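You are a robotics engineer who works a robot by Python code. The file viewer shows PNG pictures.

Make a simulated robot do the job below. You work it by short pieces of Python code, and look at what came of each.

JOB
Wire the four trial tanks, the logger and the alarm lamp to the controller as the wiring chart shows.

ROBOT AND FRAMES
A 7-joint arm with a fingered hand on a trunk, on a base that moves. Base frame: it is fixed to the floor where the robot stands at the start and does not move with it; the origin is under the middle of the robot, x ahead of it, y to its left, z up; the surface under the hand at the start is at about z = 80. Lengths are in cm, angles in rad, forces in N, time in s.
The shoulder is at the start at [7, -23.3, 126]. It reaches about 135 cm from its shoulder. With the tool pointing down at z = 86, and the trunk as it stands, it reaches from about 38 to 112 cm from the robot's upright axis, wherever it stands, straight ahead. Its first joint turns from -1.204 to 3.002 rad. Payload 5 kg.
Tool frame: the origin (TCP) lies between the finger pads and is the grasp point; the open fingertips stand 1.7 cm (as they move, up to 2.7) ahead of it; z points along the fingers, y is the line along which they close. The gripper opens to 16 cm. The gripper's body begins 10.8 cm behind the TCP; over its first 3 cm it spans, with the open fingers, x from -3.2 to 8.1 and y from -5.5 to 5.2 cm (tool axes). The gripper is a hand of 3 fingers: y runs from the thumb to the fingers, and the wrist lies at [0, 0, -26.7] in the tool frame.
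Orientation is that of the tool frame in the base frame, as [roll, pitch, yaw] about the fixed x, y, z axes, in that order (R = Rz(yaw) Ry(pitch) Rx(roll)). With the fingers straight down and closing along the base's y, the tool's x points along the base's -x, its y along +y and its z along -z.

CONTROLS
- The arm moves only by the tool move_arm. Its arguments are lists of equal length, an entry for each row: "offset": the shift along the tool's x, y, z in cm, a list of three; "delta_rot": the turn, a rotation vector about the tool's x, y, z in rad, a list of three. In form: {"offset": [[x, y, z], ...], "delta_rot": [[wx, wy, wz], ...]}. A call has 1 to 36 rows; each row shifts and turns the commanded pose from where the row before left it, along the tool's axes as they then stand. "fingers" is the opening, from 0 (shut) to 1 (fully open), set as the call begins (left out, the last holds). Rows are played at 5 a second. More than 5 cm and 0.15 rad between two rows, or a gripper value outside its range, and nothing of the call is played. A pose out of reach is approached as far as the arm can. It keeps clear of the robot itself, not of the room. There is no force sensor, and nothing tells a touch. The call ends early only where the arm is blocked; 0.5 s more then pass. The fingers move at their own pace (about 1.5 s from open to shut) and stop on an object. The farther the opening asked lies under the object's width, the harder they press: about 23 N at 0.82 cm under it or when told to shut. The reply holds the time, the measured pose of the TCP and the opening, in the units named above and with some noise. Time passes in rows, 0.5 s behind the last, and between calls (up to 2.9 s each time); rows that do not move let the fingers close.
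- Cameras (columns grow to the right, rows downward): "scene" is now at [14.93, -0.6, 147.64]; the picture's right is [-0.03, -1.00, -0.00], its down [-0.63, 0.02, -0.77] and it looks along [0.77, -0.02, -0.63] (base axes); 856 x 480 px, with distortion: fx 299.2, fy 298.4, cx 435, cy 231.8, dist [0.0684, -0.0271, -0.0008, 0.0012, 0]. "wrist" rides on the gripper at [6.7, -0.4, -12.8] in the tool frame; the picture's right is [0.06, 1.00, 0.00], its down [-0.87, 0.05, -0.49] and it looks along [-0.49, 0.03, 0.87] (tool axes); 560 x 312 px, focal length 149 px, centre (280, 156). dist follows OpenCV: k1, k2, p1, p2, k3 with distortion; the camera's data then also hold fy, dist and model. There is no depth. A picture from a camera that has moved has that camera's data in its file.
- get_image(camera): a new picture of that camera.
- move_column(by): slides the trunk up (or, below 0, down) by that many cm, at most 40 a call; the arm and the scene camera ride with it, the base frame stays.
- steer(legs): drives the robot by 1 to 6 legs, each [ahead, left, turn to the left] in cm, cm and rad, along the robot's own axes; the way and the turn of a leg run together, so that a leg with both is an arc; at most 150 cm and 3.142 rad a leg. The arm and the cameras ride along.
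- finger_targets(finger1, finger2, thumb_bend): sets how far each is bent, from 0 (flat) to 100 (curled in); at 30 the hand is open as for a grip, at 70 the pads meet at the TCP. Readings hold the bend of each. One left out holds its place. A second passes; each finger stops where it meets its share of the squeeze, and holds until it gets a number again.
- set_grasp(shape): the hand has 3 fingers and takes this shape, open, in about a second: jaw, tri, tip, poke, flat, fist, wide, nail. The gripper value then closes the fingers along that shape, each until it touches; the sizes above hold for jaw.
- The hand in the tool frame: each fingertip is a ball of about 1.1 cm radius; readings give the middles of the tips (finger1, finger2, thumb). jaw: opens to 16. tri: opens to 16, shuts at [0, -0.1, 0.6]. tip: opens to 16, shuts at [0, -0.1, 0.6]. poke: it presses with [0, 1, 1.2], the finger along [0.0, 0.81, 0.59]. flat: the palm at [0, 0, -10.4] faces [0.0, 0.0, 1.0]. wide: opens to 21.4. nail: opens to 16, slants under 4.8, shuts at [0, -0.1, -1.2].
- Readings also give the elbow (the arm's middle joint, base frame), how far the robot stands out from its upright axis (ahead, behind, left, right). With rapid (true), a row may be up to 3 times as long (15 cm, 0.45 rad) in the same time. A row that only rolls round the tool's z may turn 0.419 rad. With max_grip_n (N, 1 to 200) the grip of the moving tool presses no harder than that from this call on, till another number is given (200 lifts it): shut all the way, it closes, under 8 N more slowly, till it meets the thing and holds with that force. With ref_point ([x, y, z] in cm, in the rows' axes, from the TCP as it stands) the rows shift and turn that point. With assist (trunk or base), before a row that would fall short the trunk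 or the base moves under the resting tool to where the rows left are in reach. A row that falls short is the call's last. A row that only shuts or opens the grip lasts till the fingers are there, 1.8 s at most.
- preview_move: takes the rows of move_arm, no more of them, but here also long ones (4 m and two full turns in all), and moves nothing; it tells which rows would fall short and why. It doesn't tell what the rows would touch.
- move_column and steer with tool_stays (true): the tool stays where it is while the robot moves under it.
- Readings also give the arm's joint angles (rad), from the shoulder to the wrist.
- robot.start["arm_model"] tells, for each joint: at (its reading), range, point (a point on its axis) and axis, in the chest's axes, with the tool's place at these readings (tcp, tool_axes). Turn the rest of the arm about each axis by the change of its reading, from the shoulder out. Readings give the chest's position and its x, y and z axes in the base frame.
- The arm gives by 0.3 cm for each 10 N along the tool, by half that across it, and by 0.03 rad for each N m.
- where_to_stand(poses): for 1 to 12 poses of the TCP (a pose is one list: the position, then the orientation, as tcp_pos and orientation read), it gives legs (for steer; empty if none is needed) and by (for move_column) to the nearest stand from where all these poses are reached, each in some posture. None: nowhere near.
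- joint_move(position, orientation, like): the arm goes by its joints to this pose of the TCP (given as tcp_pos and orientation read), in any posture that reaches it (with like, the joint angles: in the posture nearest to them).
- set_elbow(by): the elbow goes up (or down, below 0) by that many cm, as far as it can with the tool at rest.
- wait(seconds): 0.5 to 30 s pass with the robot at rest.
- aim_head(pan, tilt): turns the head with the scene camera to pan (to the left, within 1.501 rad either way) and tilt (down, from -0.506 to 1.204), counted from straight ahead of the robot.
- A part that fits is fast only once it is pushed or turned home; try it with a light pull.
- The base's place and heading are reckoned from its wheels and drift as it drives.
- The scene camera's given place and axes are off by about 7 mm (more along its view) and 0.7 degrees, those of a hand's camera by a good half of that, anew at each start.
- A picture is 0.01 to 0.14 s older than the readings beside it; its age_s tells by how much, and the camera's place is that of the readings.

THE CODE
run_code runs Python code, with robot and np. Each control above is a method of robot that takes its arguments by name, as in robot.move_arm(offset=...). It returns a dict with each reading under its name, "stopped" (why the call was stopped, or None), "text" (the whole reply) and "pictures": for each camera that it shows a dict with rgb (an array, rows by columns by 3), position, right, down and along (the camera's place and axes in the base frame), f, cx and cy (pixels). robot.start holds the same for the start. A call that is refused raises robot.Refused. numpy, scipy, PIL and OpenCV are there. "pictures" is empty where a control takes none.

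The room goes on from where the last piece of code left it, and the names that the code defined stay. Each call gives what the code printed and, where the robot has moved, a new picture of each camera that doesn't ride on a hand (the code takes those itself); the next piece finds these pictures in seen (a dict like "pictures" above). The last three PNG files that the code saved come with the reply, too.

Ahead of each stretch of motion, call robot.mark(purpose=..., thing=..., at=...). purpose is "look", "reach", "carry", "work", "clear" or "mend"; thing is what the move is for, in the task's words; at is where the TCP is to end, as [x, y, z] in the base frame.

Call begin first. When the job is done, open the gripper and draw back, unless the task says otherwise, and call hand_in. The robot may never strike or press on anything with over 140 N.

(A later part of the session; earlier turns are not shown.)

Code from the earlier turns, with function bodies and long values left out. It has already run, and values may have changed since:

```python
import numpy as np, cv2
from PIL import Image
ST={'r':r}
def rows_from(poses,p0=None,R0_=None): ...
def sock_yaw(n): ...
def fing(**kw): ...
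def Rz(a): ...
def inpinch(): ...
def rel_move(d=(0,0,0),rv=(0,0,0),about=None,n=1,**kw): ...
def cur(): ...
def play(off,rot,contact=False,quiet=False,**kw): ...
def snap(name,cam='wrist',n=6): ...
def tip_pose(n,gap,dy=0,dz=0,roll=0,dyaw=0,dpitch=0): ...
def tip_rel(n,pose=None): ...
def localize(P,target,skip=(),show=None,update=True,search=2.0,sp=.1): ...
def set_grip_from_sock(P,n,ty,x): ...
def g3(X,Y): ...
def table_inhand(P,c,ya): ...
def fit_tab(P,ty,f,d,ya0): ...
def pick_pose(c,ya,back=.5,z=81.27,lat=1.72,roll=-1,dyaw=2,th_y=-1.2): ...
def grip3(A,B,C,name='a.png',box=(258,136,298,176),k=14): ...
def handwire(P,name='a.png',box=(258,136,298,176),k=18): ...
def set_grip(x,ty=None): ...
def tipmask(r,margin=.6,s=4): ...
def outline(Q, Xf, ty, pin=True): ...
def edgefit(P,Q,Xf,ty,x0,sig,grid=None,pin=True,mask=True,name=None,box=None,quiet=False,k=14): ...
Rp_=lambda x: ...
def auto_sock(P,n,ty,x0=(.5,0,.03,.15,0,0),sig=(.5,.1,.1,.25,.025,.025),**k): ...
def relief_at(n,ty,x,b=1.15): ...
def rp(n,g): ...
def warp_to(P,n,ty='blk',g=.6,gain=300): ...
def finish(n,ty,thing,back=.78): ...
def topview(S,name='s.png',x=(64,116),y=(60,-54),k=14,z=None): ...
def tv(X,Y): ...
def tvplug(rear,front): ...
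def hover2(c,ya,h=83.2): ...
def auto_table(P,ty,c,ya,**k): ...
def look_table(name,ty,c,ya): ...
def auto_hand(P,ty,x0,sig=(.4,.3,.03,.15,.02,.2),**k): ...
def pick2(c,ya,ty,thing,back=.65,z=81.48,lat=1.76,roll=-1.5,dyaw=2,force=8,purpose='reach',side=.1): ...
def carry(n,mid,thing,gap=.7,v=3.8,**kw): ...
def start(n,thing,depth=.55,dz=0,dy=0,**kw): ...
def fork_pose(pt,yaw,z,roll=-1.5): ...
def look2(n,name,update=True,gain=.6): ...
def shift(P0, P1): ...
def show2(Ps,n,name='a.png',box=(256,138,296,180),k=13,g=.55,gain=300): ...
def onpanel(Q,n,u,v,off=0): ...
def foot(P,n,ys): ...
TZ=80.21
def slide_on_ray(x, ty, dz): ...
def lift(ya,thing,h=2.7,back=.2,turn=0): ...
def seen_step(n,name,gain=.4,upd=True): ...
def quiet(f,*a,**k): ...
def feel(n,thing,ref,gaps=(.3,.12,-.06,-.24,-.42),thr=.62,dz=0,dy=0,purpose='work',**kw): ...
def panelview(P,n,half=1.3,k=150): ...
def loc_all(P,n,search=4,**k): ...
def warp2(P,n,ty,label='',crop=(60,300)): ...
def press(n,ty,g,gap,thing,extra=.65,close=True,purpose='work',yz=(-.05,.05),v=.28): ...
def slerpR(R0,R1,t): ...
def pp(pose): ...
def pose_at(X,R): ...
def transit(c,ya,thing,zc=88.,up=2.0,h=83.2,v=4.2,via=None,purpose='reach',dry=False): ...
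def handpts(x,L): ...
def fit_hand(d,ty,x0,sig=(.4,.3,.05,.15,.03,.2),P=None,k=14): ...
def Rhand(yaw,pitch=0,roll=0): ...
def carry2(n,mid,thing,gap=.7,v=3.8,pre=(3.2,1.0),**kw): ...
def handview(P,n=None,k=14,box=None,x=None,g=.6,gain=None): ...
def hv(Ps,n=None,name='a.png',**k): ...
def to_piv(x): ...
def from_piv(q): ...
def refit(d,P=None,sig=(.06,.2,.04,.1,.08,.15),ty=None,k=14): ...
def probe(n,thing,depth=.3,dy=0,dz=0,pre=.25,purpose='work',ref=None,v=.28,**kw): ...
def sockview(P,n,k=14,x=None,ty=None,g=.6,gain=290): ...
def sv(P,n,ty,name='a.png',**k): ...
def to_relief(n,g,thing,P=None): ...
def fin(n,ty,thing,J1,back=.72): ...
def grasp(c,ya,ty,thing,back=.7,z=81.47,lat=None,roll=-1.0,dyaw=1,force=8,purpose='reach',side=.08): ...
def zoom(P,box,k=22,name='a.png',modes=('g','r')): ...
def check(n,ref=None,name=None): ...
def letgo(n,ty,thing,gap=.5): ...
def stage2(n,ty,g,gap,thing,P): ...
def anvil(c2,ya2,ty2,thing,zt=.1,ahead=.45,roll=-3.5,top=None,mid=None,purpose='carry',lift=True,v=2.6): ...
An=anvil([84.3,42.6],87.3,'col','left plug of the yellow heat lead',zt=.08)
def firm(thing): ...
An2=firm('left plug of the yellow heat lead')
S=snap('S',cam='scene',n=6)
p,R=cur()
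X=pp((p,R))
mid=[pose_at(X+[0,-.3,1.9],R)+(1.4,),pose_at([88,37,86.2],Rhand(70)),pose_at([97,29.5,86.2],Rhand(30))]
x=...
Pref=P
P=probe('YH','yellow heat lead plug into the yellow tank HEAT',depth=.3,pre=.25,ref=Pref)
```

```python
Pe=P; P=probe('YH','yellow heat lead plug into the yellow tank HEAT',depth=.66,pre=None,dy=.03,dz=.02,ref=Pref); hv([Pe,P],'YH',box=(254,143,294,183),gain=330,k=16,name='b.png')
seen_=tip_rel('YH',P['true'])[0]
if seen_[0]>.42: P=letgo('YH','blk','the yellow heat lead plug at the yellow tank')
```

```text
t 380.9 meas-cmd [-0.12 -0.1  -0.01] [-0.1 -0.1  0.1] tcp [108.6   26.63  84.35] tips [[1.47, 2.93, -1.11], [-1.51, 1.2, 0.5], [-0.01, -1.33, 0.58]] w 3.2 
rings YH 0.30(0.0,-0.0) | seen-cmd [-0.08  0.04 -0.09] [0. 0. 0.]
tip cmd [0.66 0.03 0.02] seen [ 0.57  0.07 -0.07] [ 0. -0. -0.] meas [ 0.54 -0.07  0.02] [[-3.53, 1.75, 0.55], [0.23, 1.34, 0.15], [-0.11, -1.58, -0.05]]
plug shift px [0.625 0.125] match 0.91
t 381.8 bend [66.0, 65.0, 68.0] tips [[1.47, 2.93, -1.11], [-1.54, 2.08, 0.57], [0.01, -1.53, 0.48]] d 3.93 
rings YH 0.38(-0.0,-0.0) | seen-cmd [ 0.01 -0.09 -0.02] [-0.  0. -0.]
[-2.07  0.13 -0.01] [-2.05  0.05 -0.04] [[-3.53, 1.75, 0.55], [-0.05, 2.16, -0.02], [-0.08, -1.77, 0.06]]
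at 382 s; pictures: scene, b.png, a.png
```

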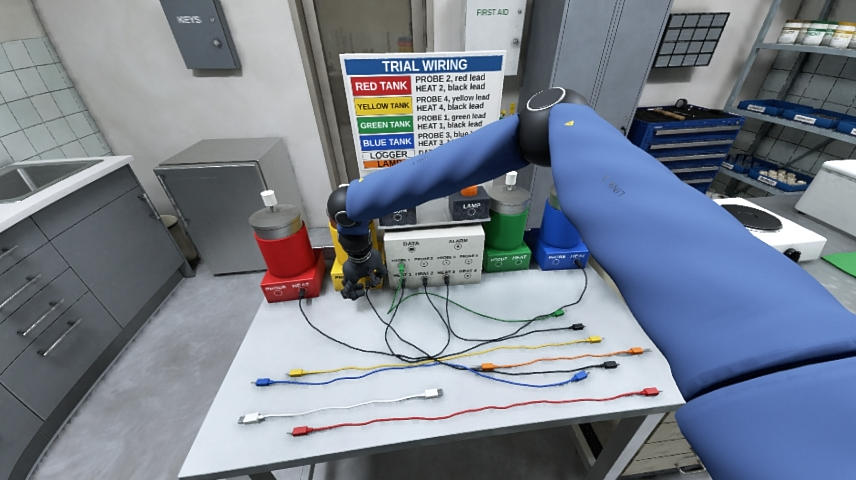

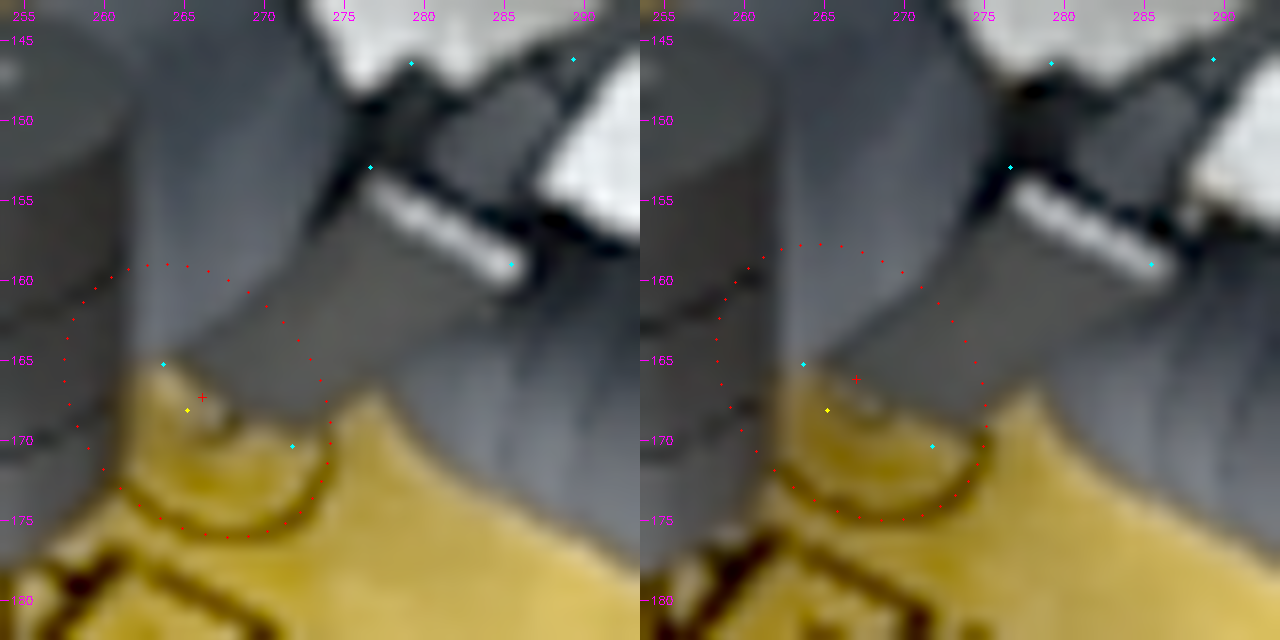

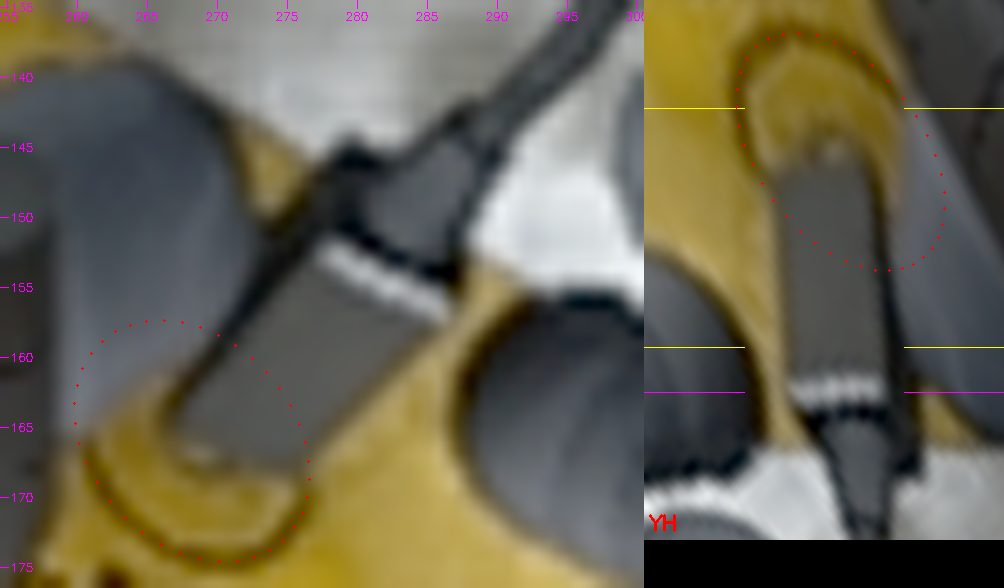

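```python
J1=stage2('YH','blk',[-4.35,-.2,0],.55,'the yellow heat lead plug at the yellow tank',P)
```

```text
t 383.2 meas-cmd [-0.11 -0.1  -0.2 ] [ 0.1 -0.1 -0.3] tcp [106.33  26.57  84.21] tips [[1.47, 2.93, -1.11], [-1.54, 2.08, 0.57], [0.01, -1.53, 0.48]] w 3.49 
rings P1 0.67(0.3,-0.3) YP 0.99(0.0,0.0) YH 0.39(-0.1,-0.1) | seen-cmd [-0.07 -0.05 -0.12] [ 0.1  0.  -0. ]
[-4.39 -0.09 -0.27] [[-3.53, 1.75, 0.55], [-0.05, 2.16, -0.02], [-0.08, -1.77, 0.06]]
t 384.4 bend [66.0, 71.0, 69.0] tips [[1.47, 2.93, -1.11], [-1.51, 0.65, 0.39], [0.0, -1.2, 0.42]] d 2.39 
rings P1 0.60(0.1,-0.2) YP 0.99(0.0,0.0) YH 0.35(-0.0,-0.1) | seen-cmd [-0.09  0.   -0.09] [0.  0.1 0. ]
t 386.0 meas-cmd [-0.32  0.02  0.04] [ 0.   0.3 -0.1] tcp [107.58  26.65  84.26] tips [[1.47, 2.93, -1.11], [-1.51, 0.65, 0.39], [0.01, -0.94, 0.31]] w 2.92 
no rings
[[-3.53, 1.75, 0.55], [0.39, 0.83, 0.33], [-0.36, -1.23, 0.15]] [-3.11  0.09 -0.15] [-3.11  0.09 -0.15]
at 386 s; pictures: scene, b.png
```

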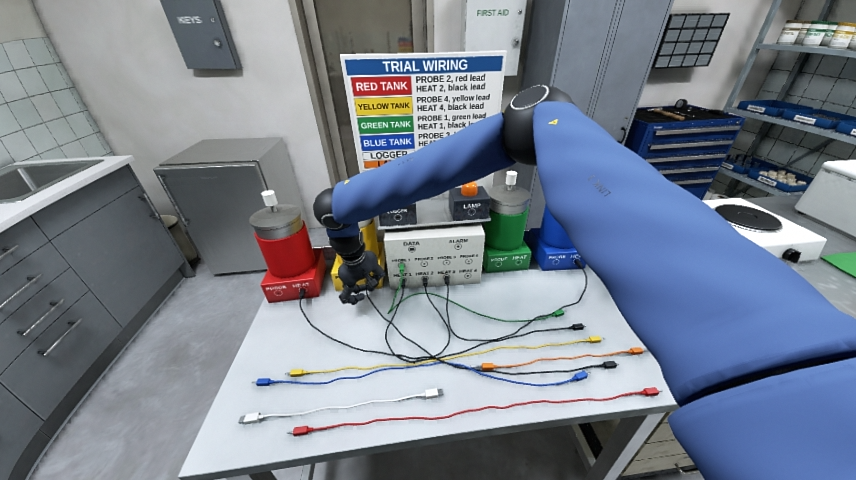

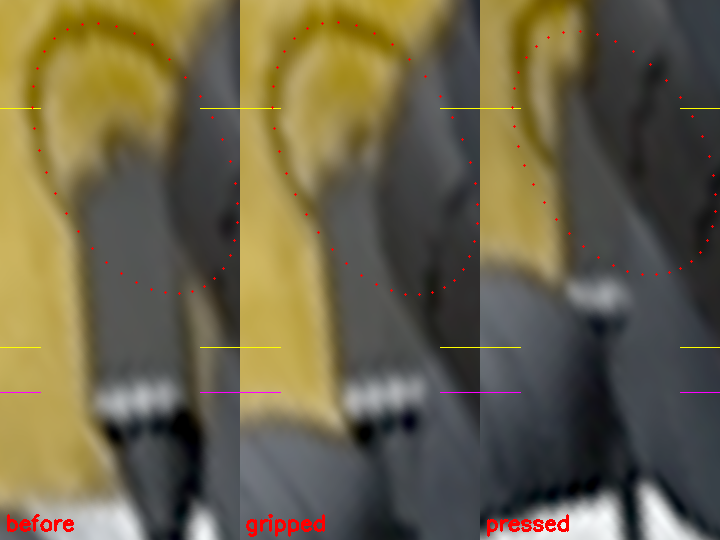

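```python
J3=fin('YH','blk','yellow heat lead plug at the yellow tank',J1,back=.75)
```

```text
t 387.2 meas-cmd [-0.07 -0.01 -0.01] [ 0.1 -0.  -0.3] tcp [106.83  26.69  84.26] tips [[1.47, 2.93, -1.11], [-1.51, 0.65, 0.39], [0.03, -1.14, 0.43]] w 3.09 
rings YP 0.70(-0.1,0.1) YH 0.28(0.0,-0.0) | seen-cmd [ 0.04 -0.06  0.01] [ 0. -0. -0.]
t 388.1 bend [66.0, 65.0, 69.0] tips [[1.47, 2.93, -1.11], [-1.42, 2.14, 0.55], [-0.01, -1.38, 0.46]] d 3.79 
rings YP 1.00(0.0,0.0) YH 0.32(-0.0,-0.2) | seen-cmd [-0.1  -0.03 -0.02] [ 0.  0. -0.]
at 388 s; pictures: scene, b.png, s.png
```

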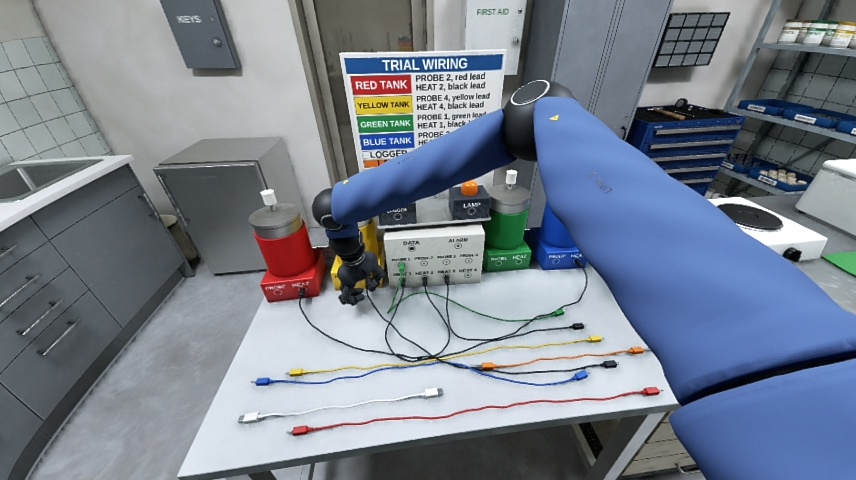

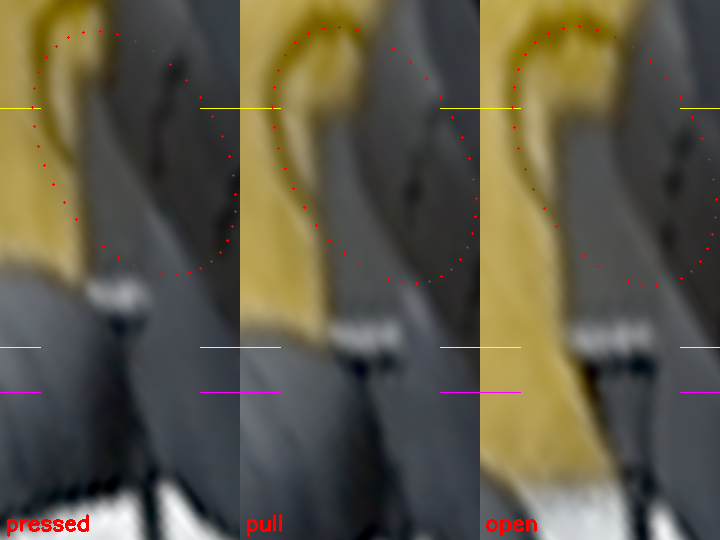

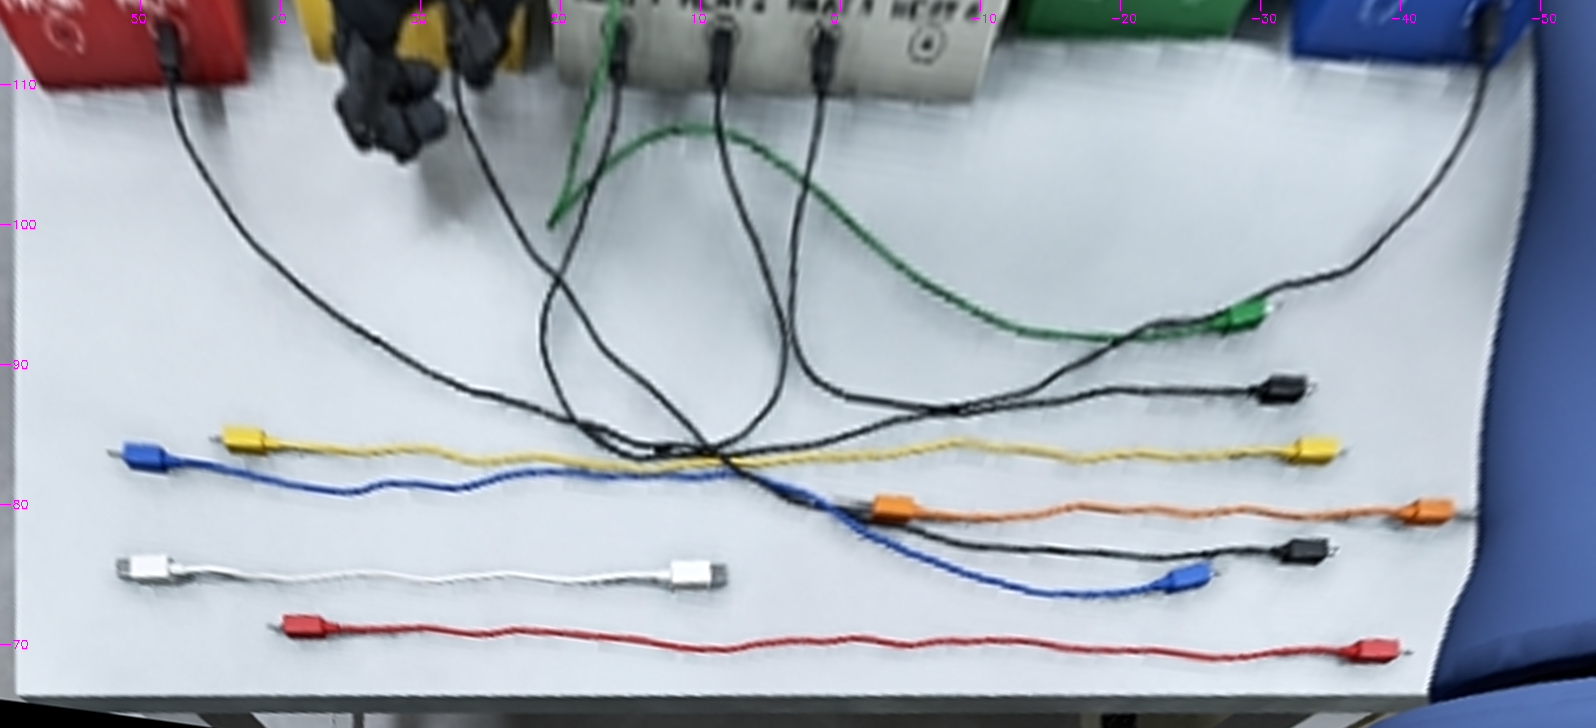

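```python
S=snap('S',cam='scene',n=16); topview(S,x=(66,102),y=(4,-48),k=28,name='b.png')
```

```text
at 388 s; pictures: b.png
```

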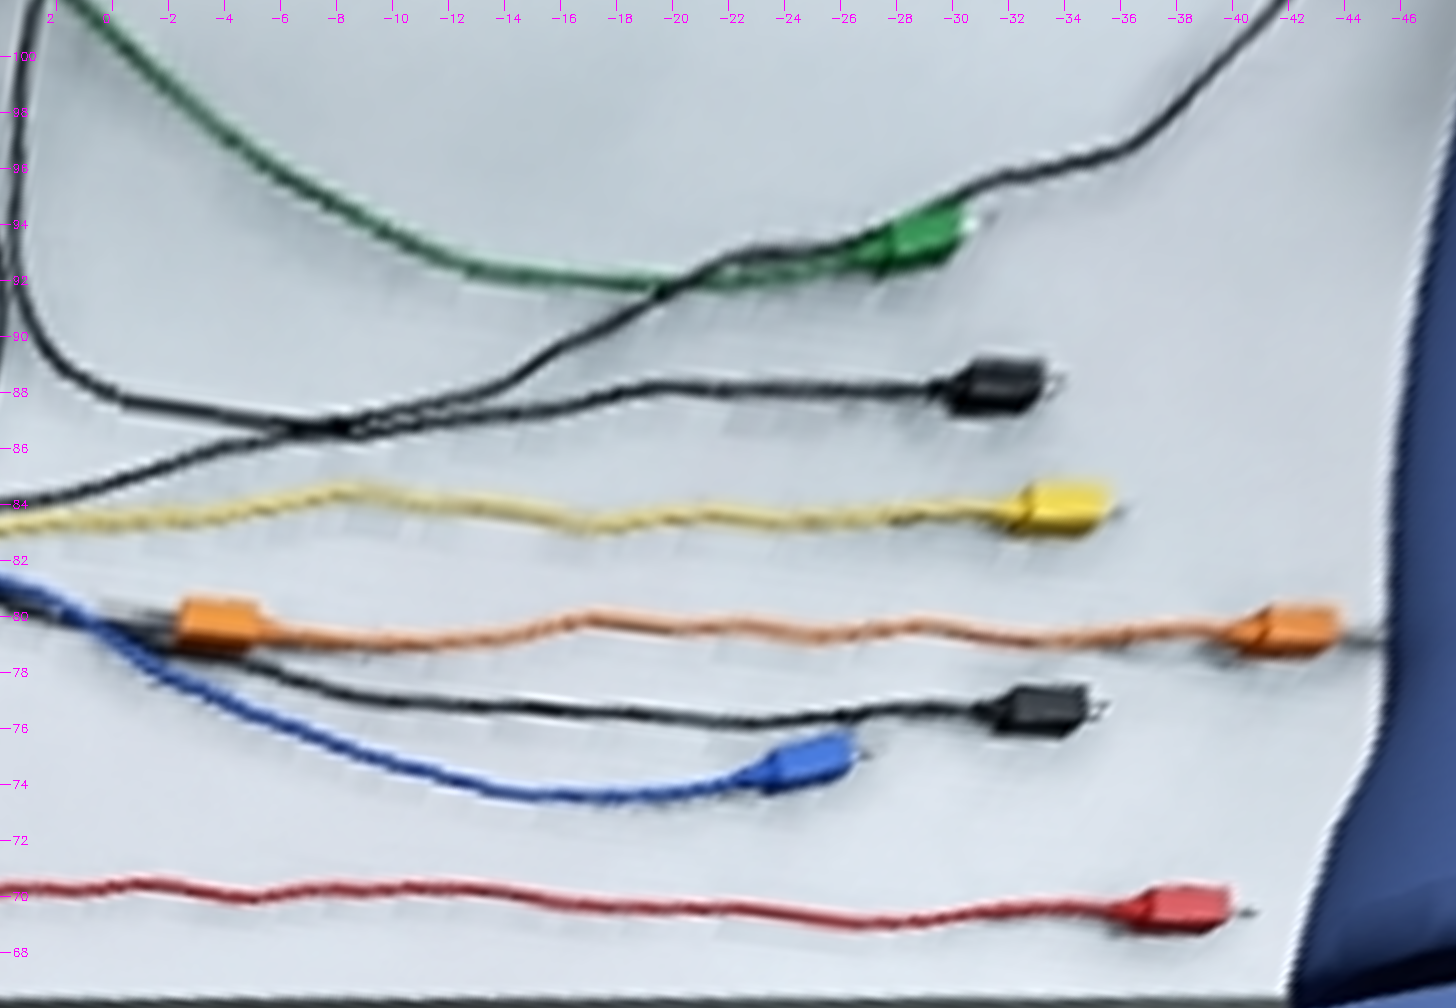

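```python
c=np.array([93.5,-28.9,TZ+.56]); ya=-73
if transit(c,ya,'free plug of the green lead',via=[([101,26,91],.04),([93.5,8,93.5],.3),([92,-19,88],.85)],v=4.6):
    P,c,ya=look_table('Gh','col',c,ya); print(inpinch().tolist())
    c2,ya2=auto_table(P,'blk',[88.2,-31.6],-88); Image.fromarray(P['fitim']).save('c.png')
```

```text
21 rows
t 393.1 meas-cmd [-0.13 -0.08  0.15] [-0.2 -0.1  0. ] tcp [ 92.15 -27.99  83.57] tips [[1.47, 2.93, -1.11], [-1.42, 2.14, 0.55], [-0.01, -1.38, 0.46]] w 3.3 
edges 64/79 rms 0.28 plug [ 93.28 -28.72] yaw -77.4 sd [0.014 0.033 0.01 ]
[[-3.53, 1.75, 0.55], [-0.19, 2.17, -0.04], [-0.13, -1.63, 0.07]]
edges 69/75 rms 0.25 plug [ 88.16 -31.68] yaw -87.8 sd [0.01  0.036 0.008]
at 393 s; pictures: scene, a.png, c.png
```

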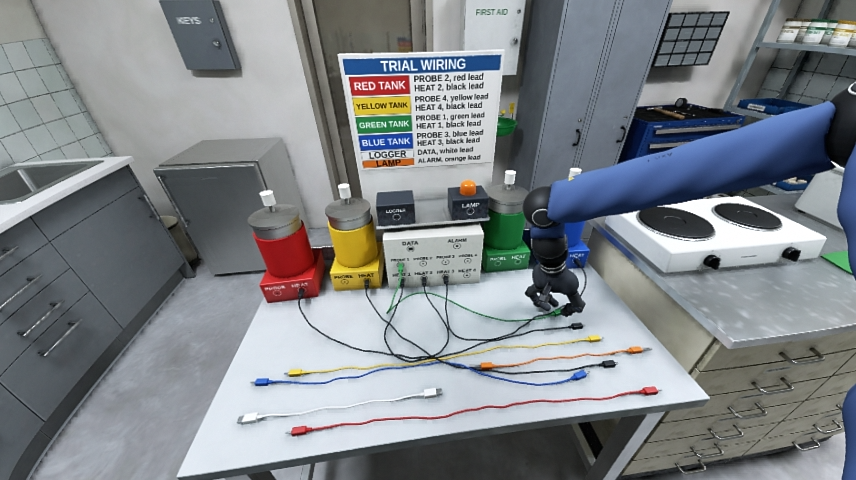

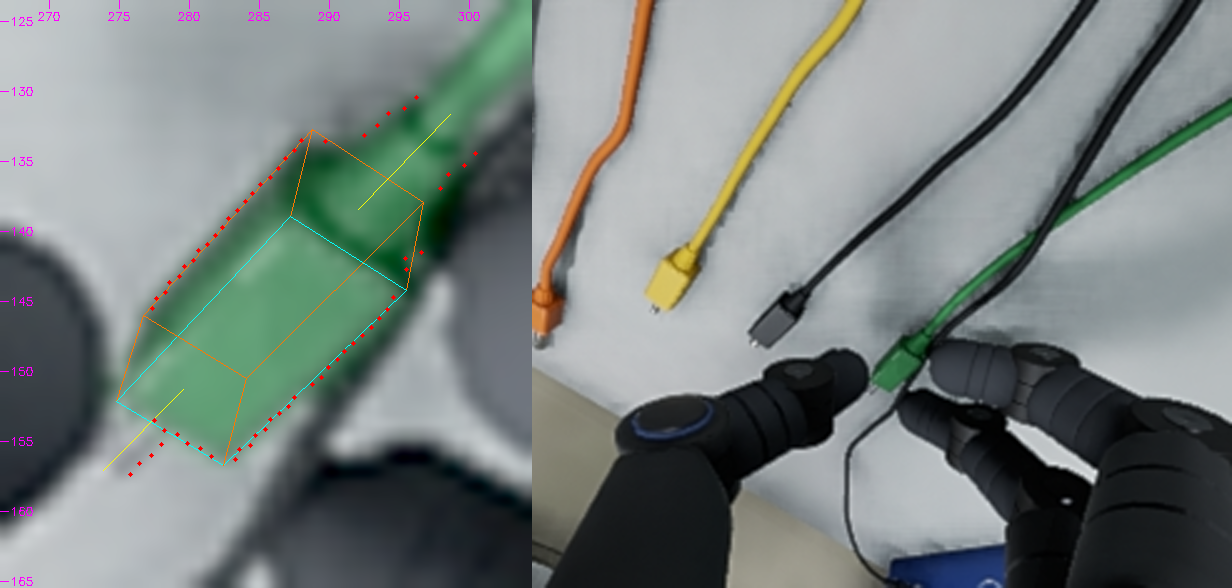

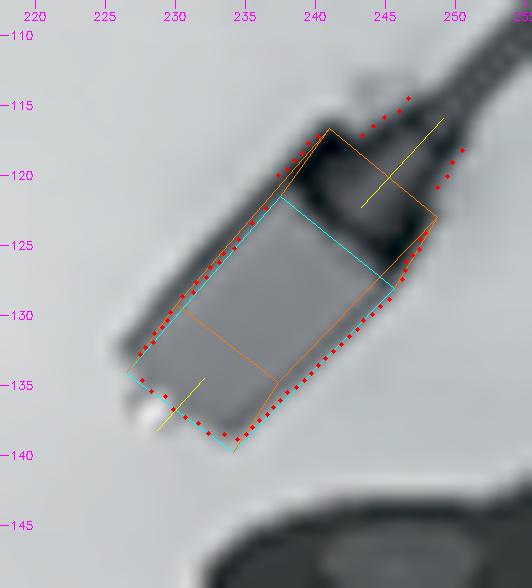

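```python
A,B,x=grasp(c,ya,'col','free plug of the green lead',back=.7,z=81.5,roll=-1)
```

```text
t 394.2 meas-cmd [-0.05  0.13  0.07] [-0.1  0.  -0.1] tcp [ 92.5  -27.48  81.78] tips [[1.47, 2.93, -1.11], [-1.42, 2.14, 0.55], [-0.01, -1.38, 0.46]] w 3.3 
tips z [82.029 81.436 81.618]
t 395.5 bend [66.0, 70.0, 69.0] tips [[1.47, 2.93, -1.11], [-1.45, 1.26, 0.27], [-0.01, -1.48, 0.49]] d 3.10 
hand z [81.78 81.77 81.77] plug z in pinch -0.67 [[-3.53, 1.75, 0.55], [0.08, 1.37, 0.35], [-0.08, -1.72, 0.05]]
edges 37/78 rms 0.31 in hand [ 0.95 -0.14 -0.67] [-5.1  0.2  8.2] sd [0.06 0.02 0.03] [0.9 1.1 3. ]
tip in pinch [ 3.68 -0.38 -0.66]
at 395 s; pictures: scene, a.png
```

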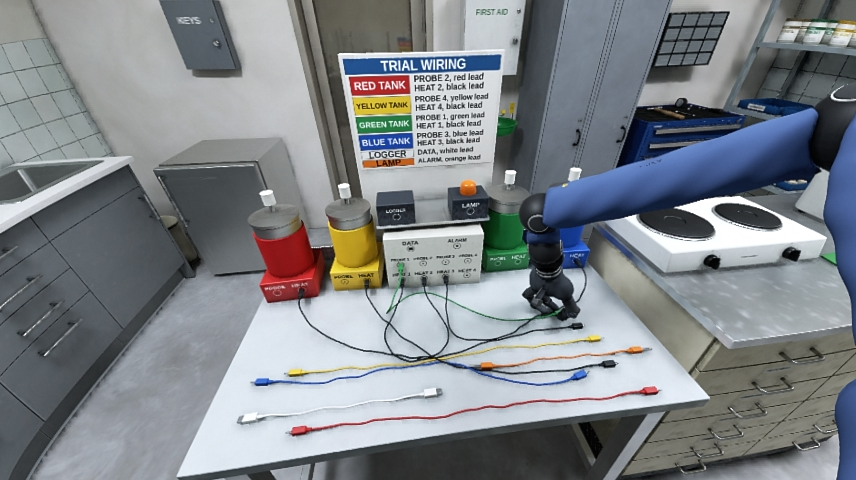

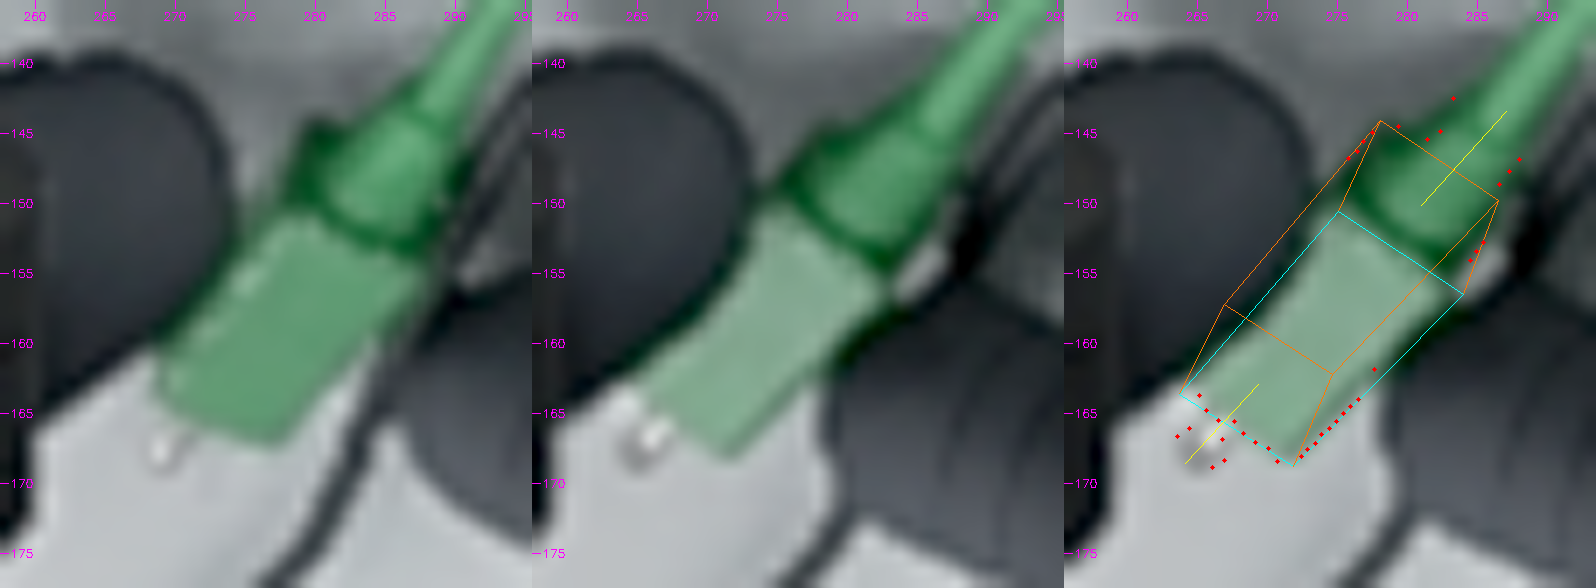

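```python
An=anvil([88.1,-31.68],-87.8,'blk','free plug of the green lead',zt=.1,ahead=.55); hv([An],box=(254,138,300,184),gain=280)
```

```text
t 398.0 meas-cmd [0.06 0.11 0.11] [-0.1  0.3  0.1] tcp [ 87.74 -30.52  81.97] tips [[1.47, 2.93, -1.11], [-1.57, 1.0, 0.05], [0.03, -1.61, 0.58]] w 3.49 
plug z in pinch 0.09 [[-3.53, 1.75, 0.55], [0.2, 1.18, 0.62], [-0.04, -1.85, -0.03]] lag 0.06
tip in pinch [ 3.68 -0.38  0.09]
at 398 s; pictures: scene, a.png
```

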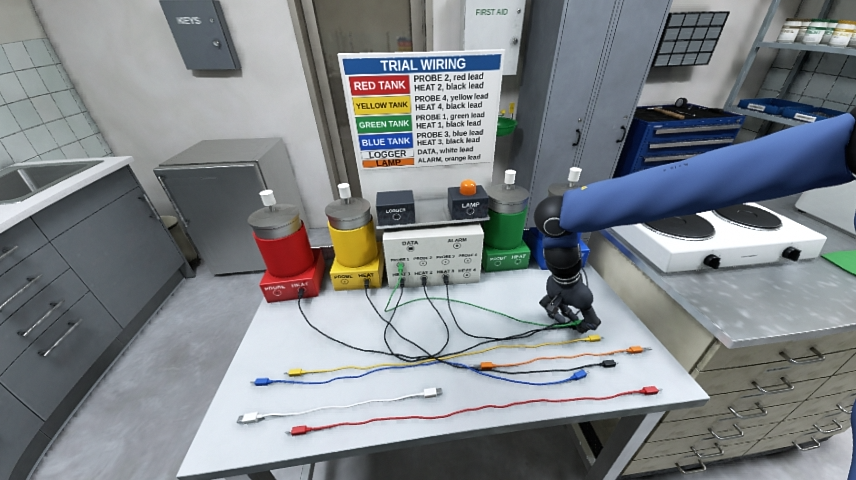

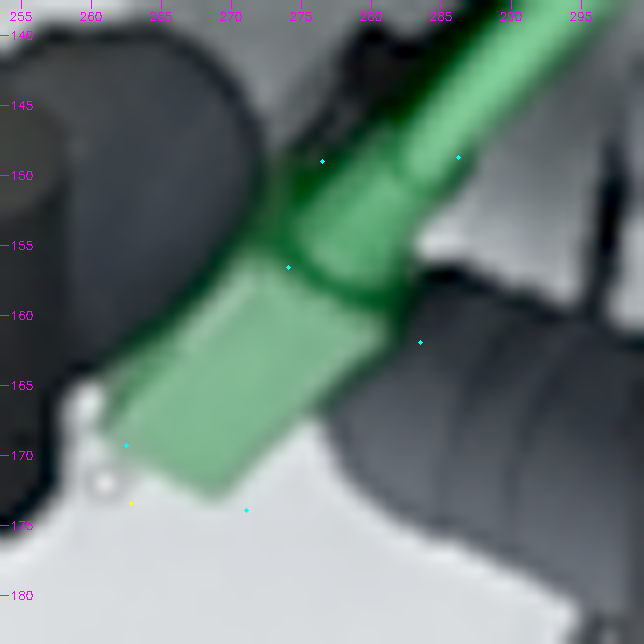

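```python
An2=firm('free plug of the green lead'); hv([An,An2],box=(252,142,294,182),gain=280,k=16)
S=snap('S',cam='scene',n=6); topview(S)
```

```text
t 399.5 bend [65.0, 70.0, 71.0] tips [[1.47, 2.93, -1.11], [-1.48, 1.18, 0.62], [0.04, -0.97, 0.45]] d 2.64 
[[-3.53, 1.75, 0.55], [0.25, 1.31, 0.03], [-0.33, -1.27, 0.01]]
at 399 s; pictures: scene, a.png, s.png
```

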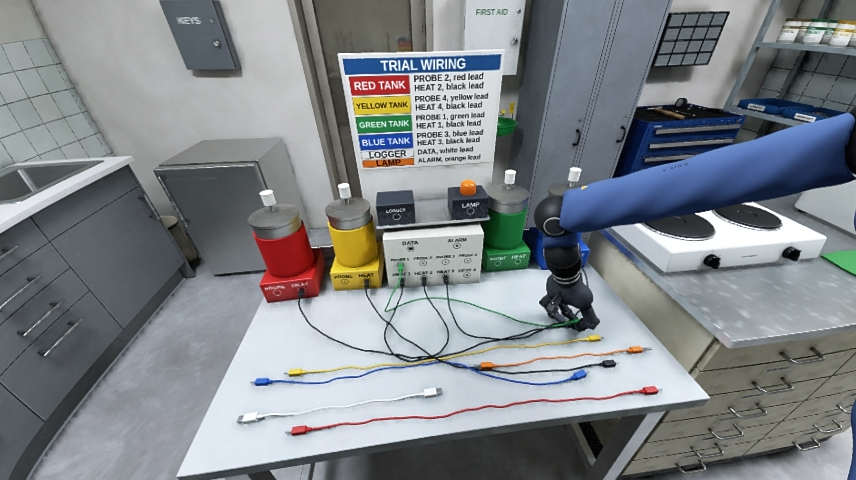

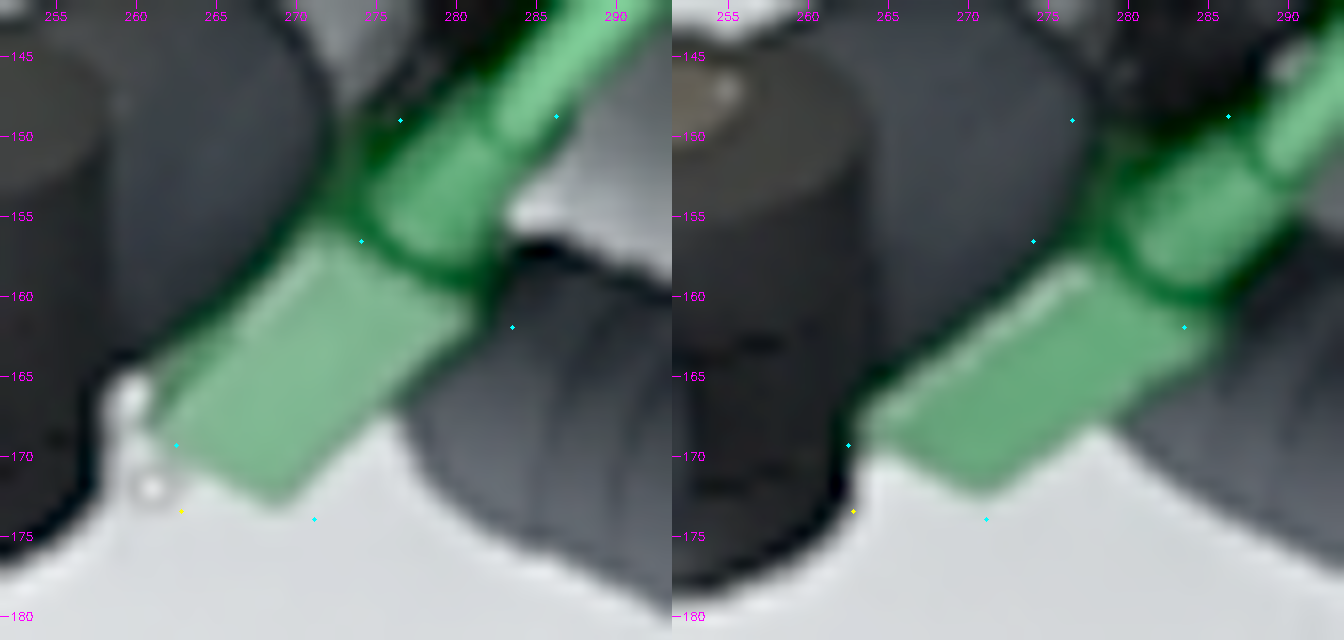

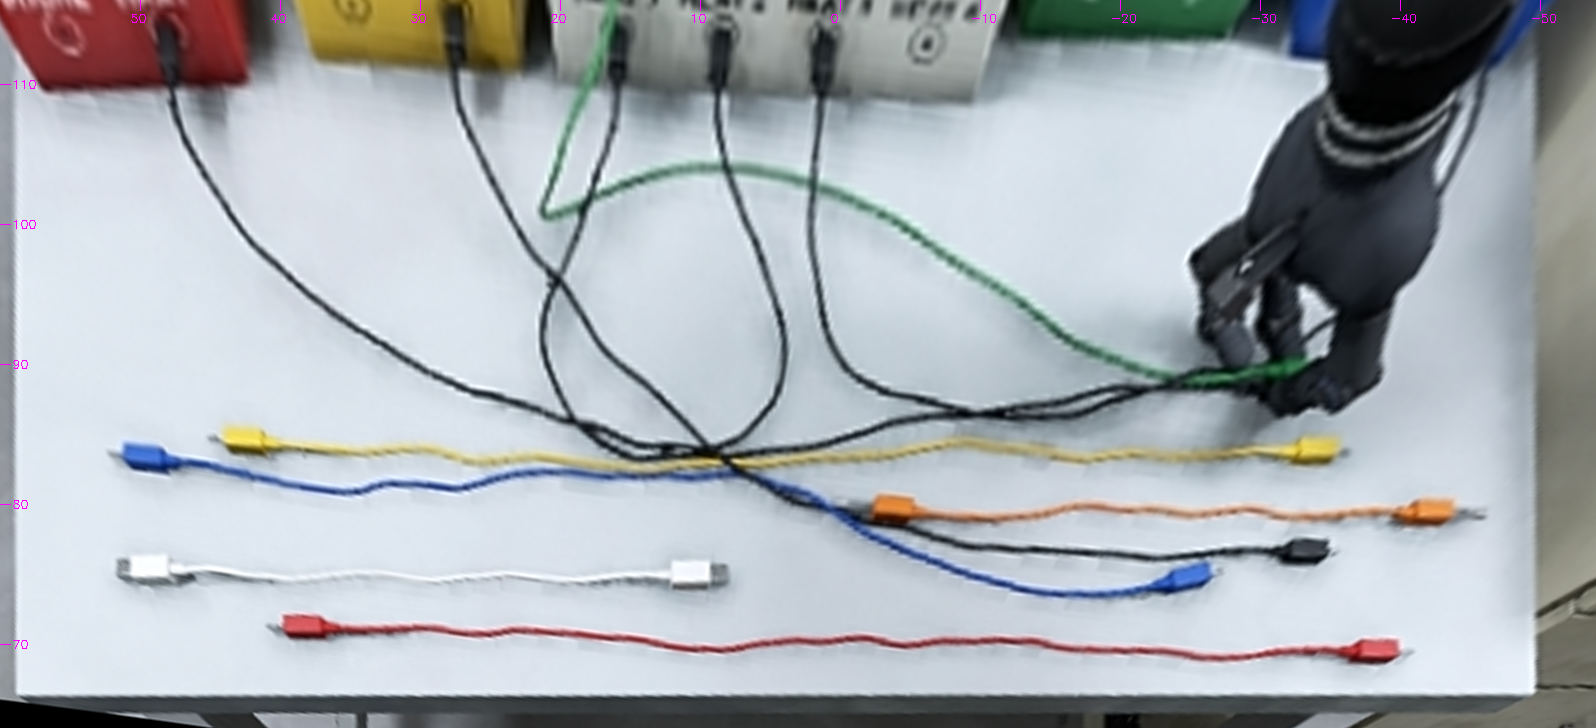

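```python
x=fit_hand({(-1,-1,1):(277.2,157.2),(-1,1,1):(286,162.8),(1,1,1):(271,172.7),(1,-1,1):(263.2,168),'r':(290.5,150.8)},'col',[.8,0,.05,-.2,0,0],sig=(.3,.3,.04,.2,.015,.2),P=An2); set_grip(x); Image.fromarray(An2['fitim']).save('b.png')
p,R=cur(); X=pp((p,R))
mid=[pose_at(X+[0,.3,2.2],R)+(1.4,),pose_at([92,-28.5,87.5],Rhand(-58)),pose_at([100.5,-20.5,87],Rhand(-16))]
P=carry2('GP',mid,'green lead plug to the green tank PROBE',pre=(3.0,.7)); P=snap('GPb',n=16); localize(P,'GP',update=False); hv([An2,P],'GP',box=(254,145,296,181),gain=300,k=20); print(inpinch().tolist())
```

```text
in hand [ 0.87 -0.02  0.04] [-12.7  -0.9   1.1] sd [0.05 0.03 0.04] [0.8 0.7 2.6] res [ 0.3 -0.   0.1  0.1 -0.1  0.3 -0.3  0.1 -0.1 -0.4]
tip in pinch [ 3.55 -0.62 -0.01]
17 rows
t 403.2 meas-cmd [0.07 0.17 0.03] [-0.2  0.3 -0.2] tcp [108.65 -17.35  84.34] tips [[1.47, 2.93, -1.11], [-1.48, 1.18, 0.62], [0.04, -0.97, 0.45]] w 2.94 
rings GP 0.36(0.1,0.6) GH 0.95(-0.0,-0.1) BP 0.98(0.1,0.1) | seen-cmd [-0.15  0.04 -0.  ] [0.1 0.  0. ]
tip [-0.79  0.19  0.  ] [-0.1 -0.2 -0.1]
rings GP 0.36(0.1,0.5) GH 0.94(-0.0,-0.1) BP 0.95(0.2,0.3) | seen-cmd [-0.02 -0.    0.02] [ 0.1 -0.   0. ]
[[-3.53, 1.75, 0.55], [0.25, 1.31, 0.03], [-0.33, -1.27, 0.01]]
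at 403 s; pictures: scene, b.png, a.png
```

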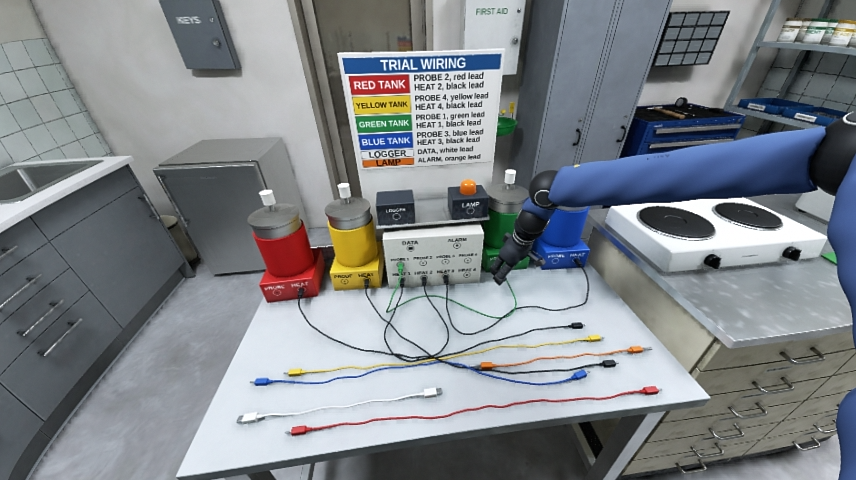

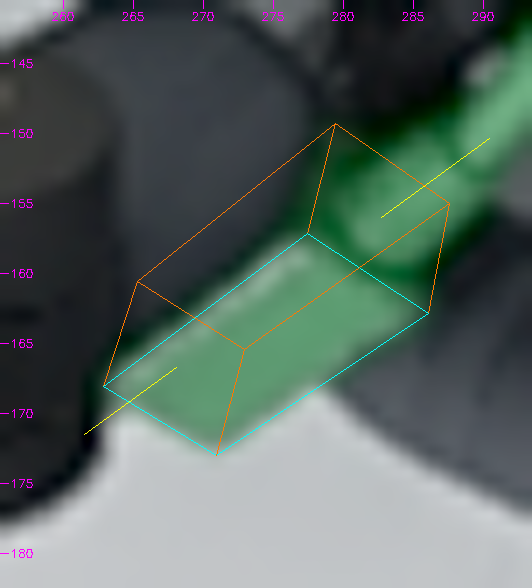

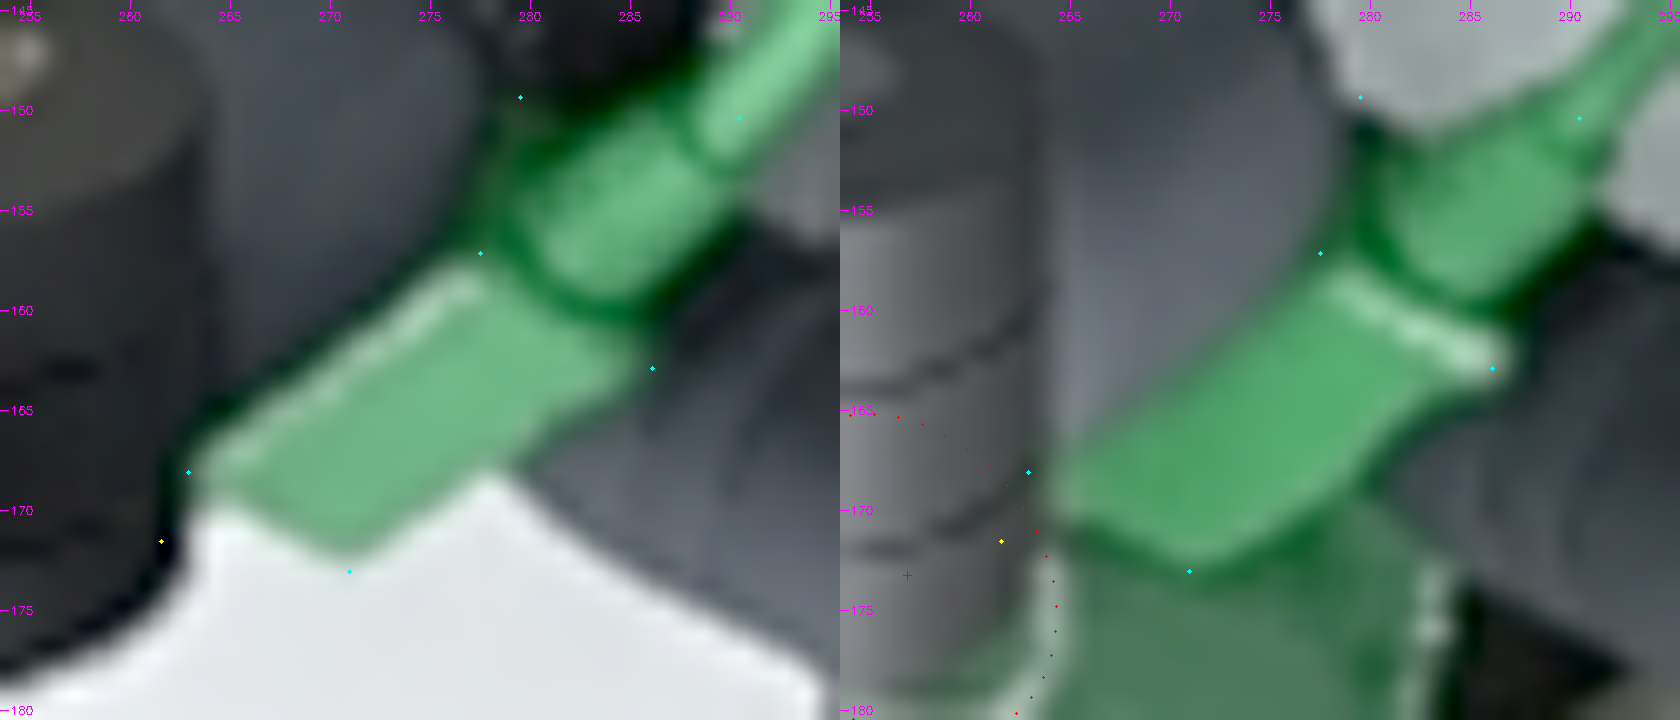

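```python
x=refit({(-1,-1,1):(278.2,157.7),(-1,1,1):(286.9,163),(1,1,1):(271.4,173),(1,-1,1):(264,168.8),'r':(291.1,150.4)},P,sig=(.06,.2,.04,.1,.06,.15)); Image.fromarray(P['fitim']).save('b.png'); set_grip(x); print(tip_rel('GP'))
Pref=P; P=probe('GP','green lead plug into the green tank PROBE',depth=.32,pre=.25,ref=Pref); hv([Pref,P],'GP',box=(252,145,292,185),gain=330,k=16)
```

```text
in hand [0.86 0.04 0.04] [-12.6  -0.7  -1.9] piv change [-0.01  0.06 -0.  ] sd [0.04 0.03 0.03] [0.8 1.  2.5] res [ 0.1 -0.   0.  -0.   0.3  0.1 -0.4 -0.1 -0.1  0.1]
tip in pinch [ 3.55 -0.56  0.  ]
(array([-0.81,  0.25,  0.01]), array([-0. ,  0. , -0.1]))
t 404.4 meas-cmd [-0.04 -0.08  0.11] [-0.2  0.  -0.1] tcp [109.63 -17.57  84.32] tips [[1.47, 2.93, -1.11], [-1.52, 1.27, 0.6], [0.02, -0.95, 0.3]] w 2.88 
rings GP 0.34(0.1,0.6) GH 1.00(-0.0,-0.1) BP 0.71(0.3,0.1) | seen-cmd [-0.2  -0.09  0.06] [ 0.1  0.  -0. ]
tip cmd [ 0.32 -0.    0.  ] seen [ 0.13 -0.09  0.07] [-0.  -0.   0.1] meas [ 0.28 -0.08  0.1 ] [[-3.53, 1.75, 0.55], [0.24, 1.41, 0.05], [-0.37, -1.24, 0.16]]
plug shift px [0.375 0.   ] match 0.99
at 404 s; pictures: scene, b.png, a.png
```

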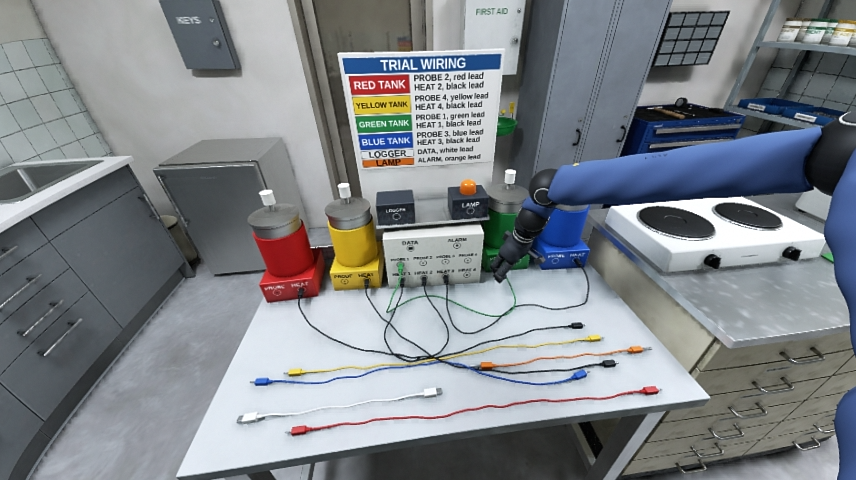

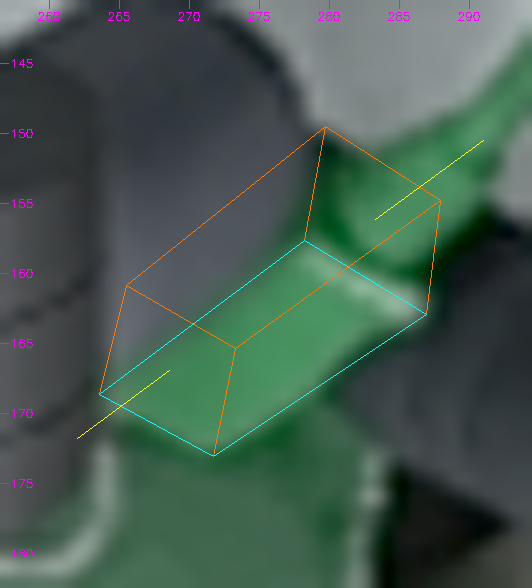

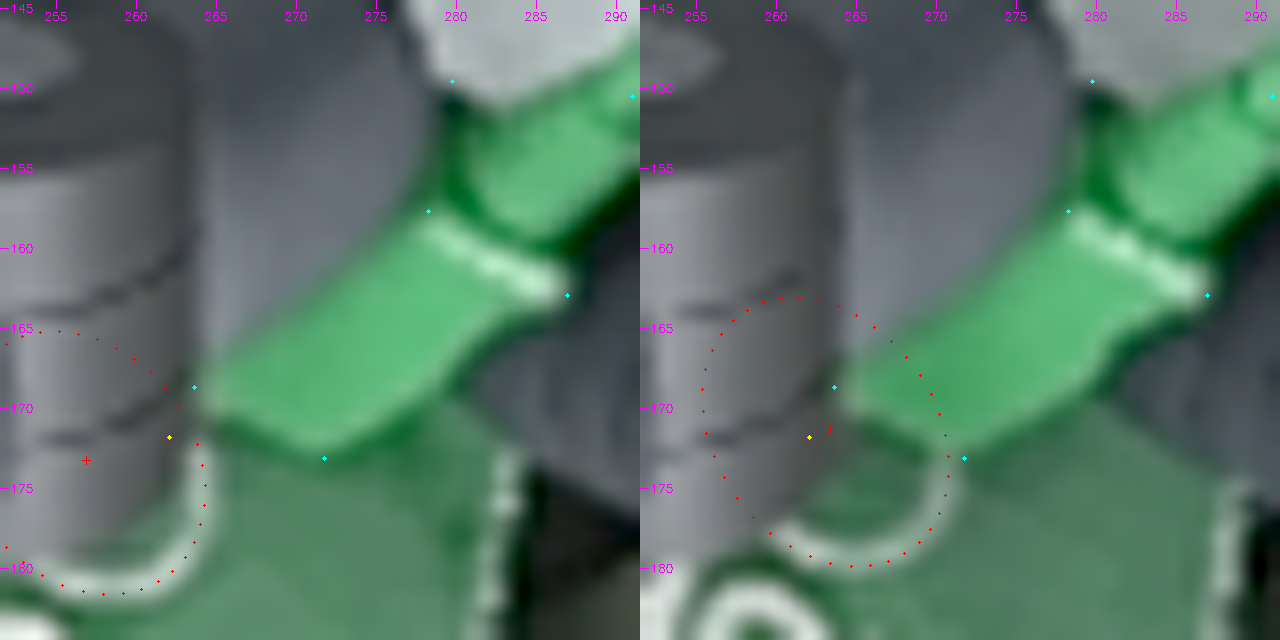

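```python
def retry(n,thing,P,dy=0,dz=0,depth=.36,ref=None,gain=1.):
    M=Rz(np.degrees(sock_yaw(n))); e=(P['true'][0]-cur()[0])@M; ST['cmd']=(cur()[0]+M@(gain*e*[0,1,1]),cur()[1])
    robot.mark(purpose='work',thing=thing,at=tip_pose(n,-depth)[0].round(1).tolist())
    t=tip_rel(n)[0]
    off,rot=rows_from([tip_pose(n,.1,dy=(dy+t[1])/2,dz=(dz+t[2])/2),tip_pose(n,.08,dy=dy,dz=dz),tip_pose(n,-.12,dy=dy,dz=dz),tip_pose(n,-depth,dy=dy,dz=dz)]); play(off,rot,contact=True)
    return check(n,ref)
Pd=P; P=retry('GP','green lead plug into the green tank PROBE',P,depth=.42,ref=Pref); hv([Pd,P],'GP',box=(252,145,292,185),gain=330,k=16)
```

```text
t 405.6 meas-cmd [ 0.11 -0.01 -0.1 ] [-0.1 -0.   0. ] tcp [109.73 -17.57  84.32] tips [[1.47, 2.93, -1.11], [-1.52, 1.27, 0.6], [0.02, -0.95, 0.3]] w 2.89 
rings GP 0.33(-0.1,0.3) GH 1.00(0.0,-0.1) BP 0.74(-0.1,0.2) | seen-cmd [-0.02  0.05 -0.07] [ 0.1  0.  -0. ]
tip cmd [ 0.42 -0.    0.  ] seen [ 0.4   0.05 -0.07] [-0.  -0.   0.1] meas [ 0.53 -0.01 -0.1 ] [[-3.53, 1.75, 0.55], [0.24, 1.41, 0.05], [-0.37, -1.24, 0.16]]
plug shift px [ 0.375 -0.125] match 0.98
at 406 s; pictures: scene, a.png
```

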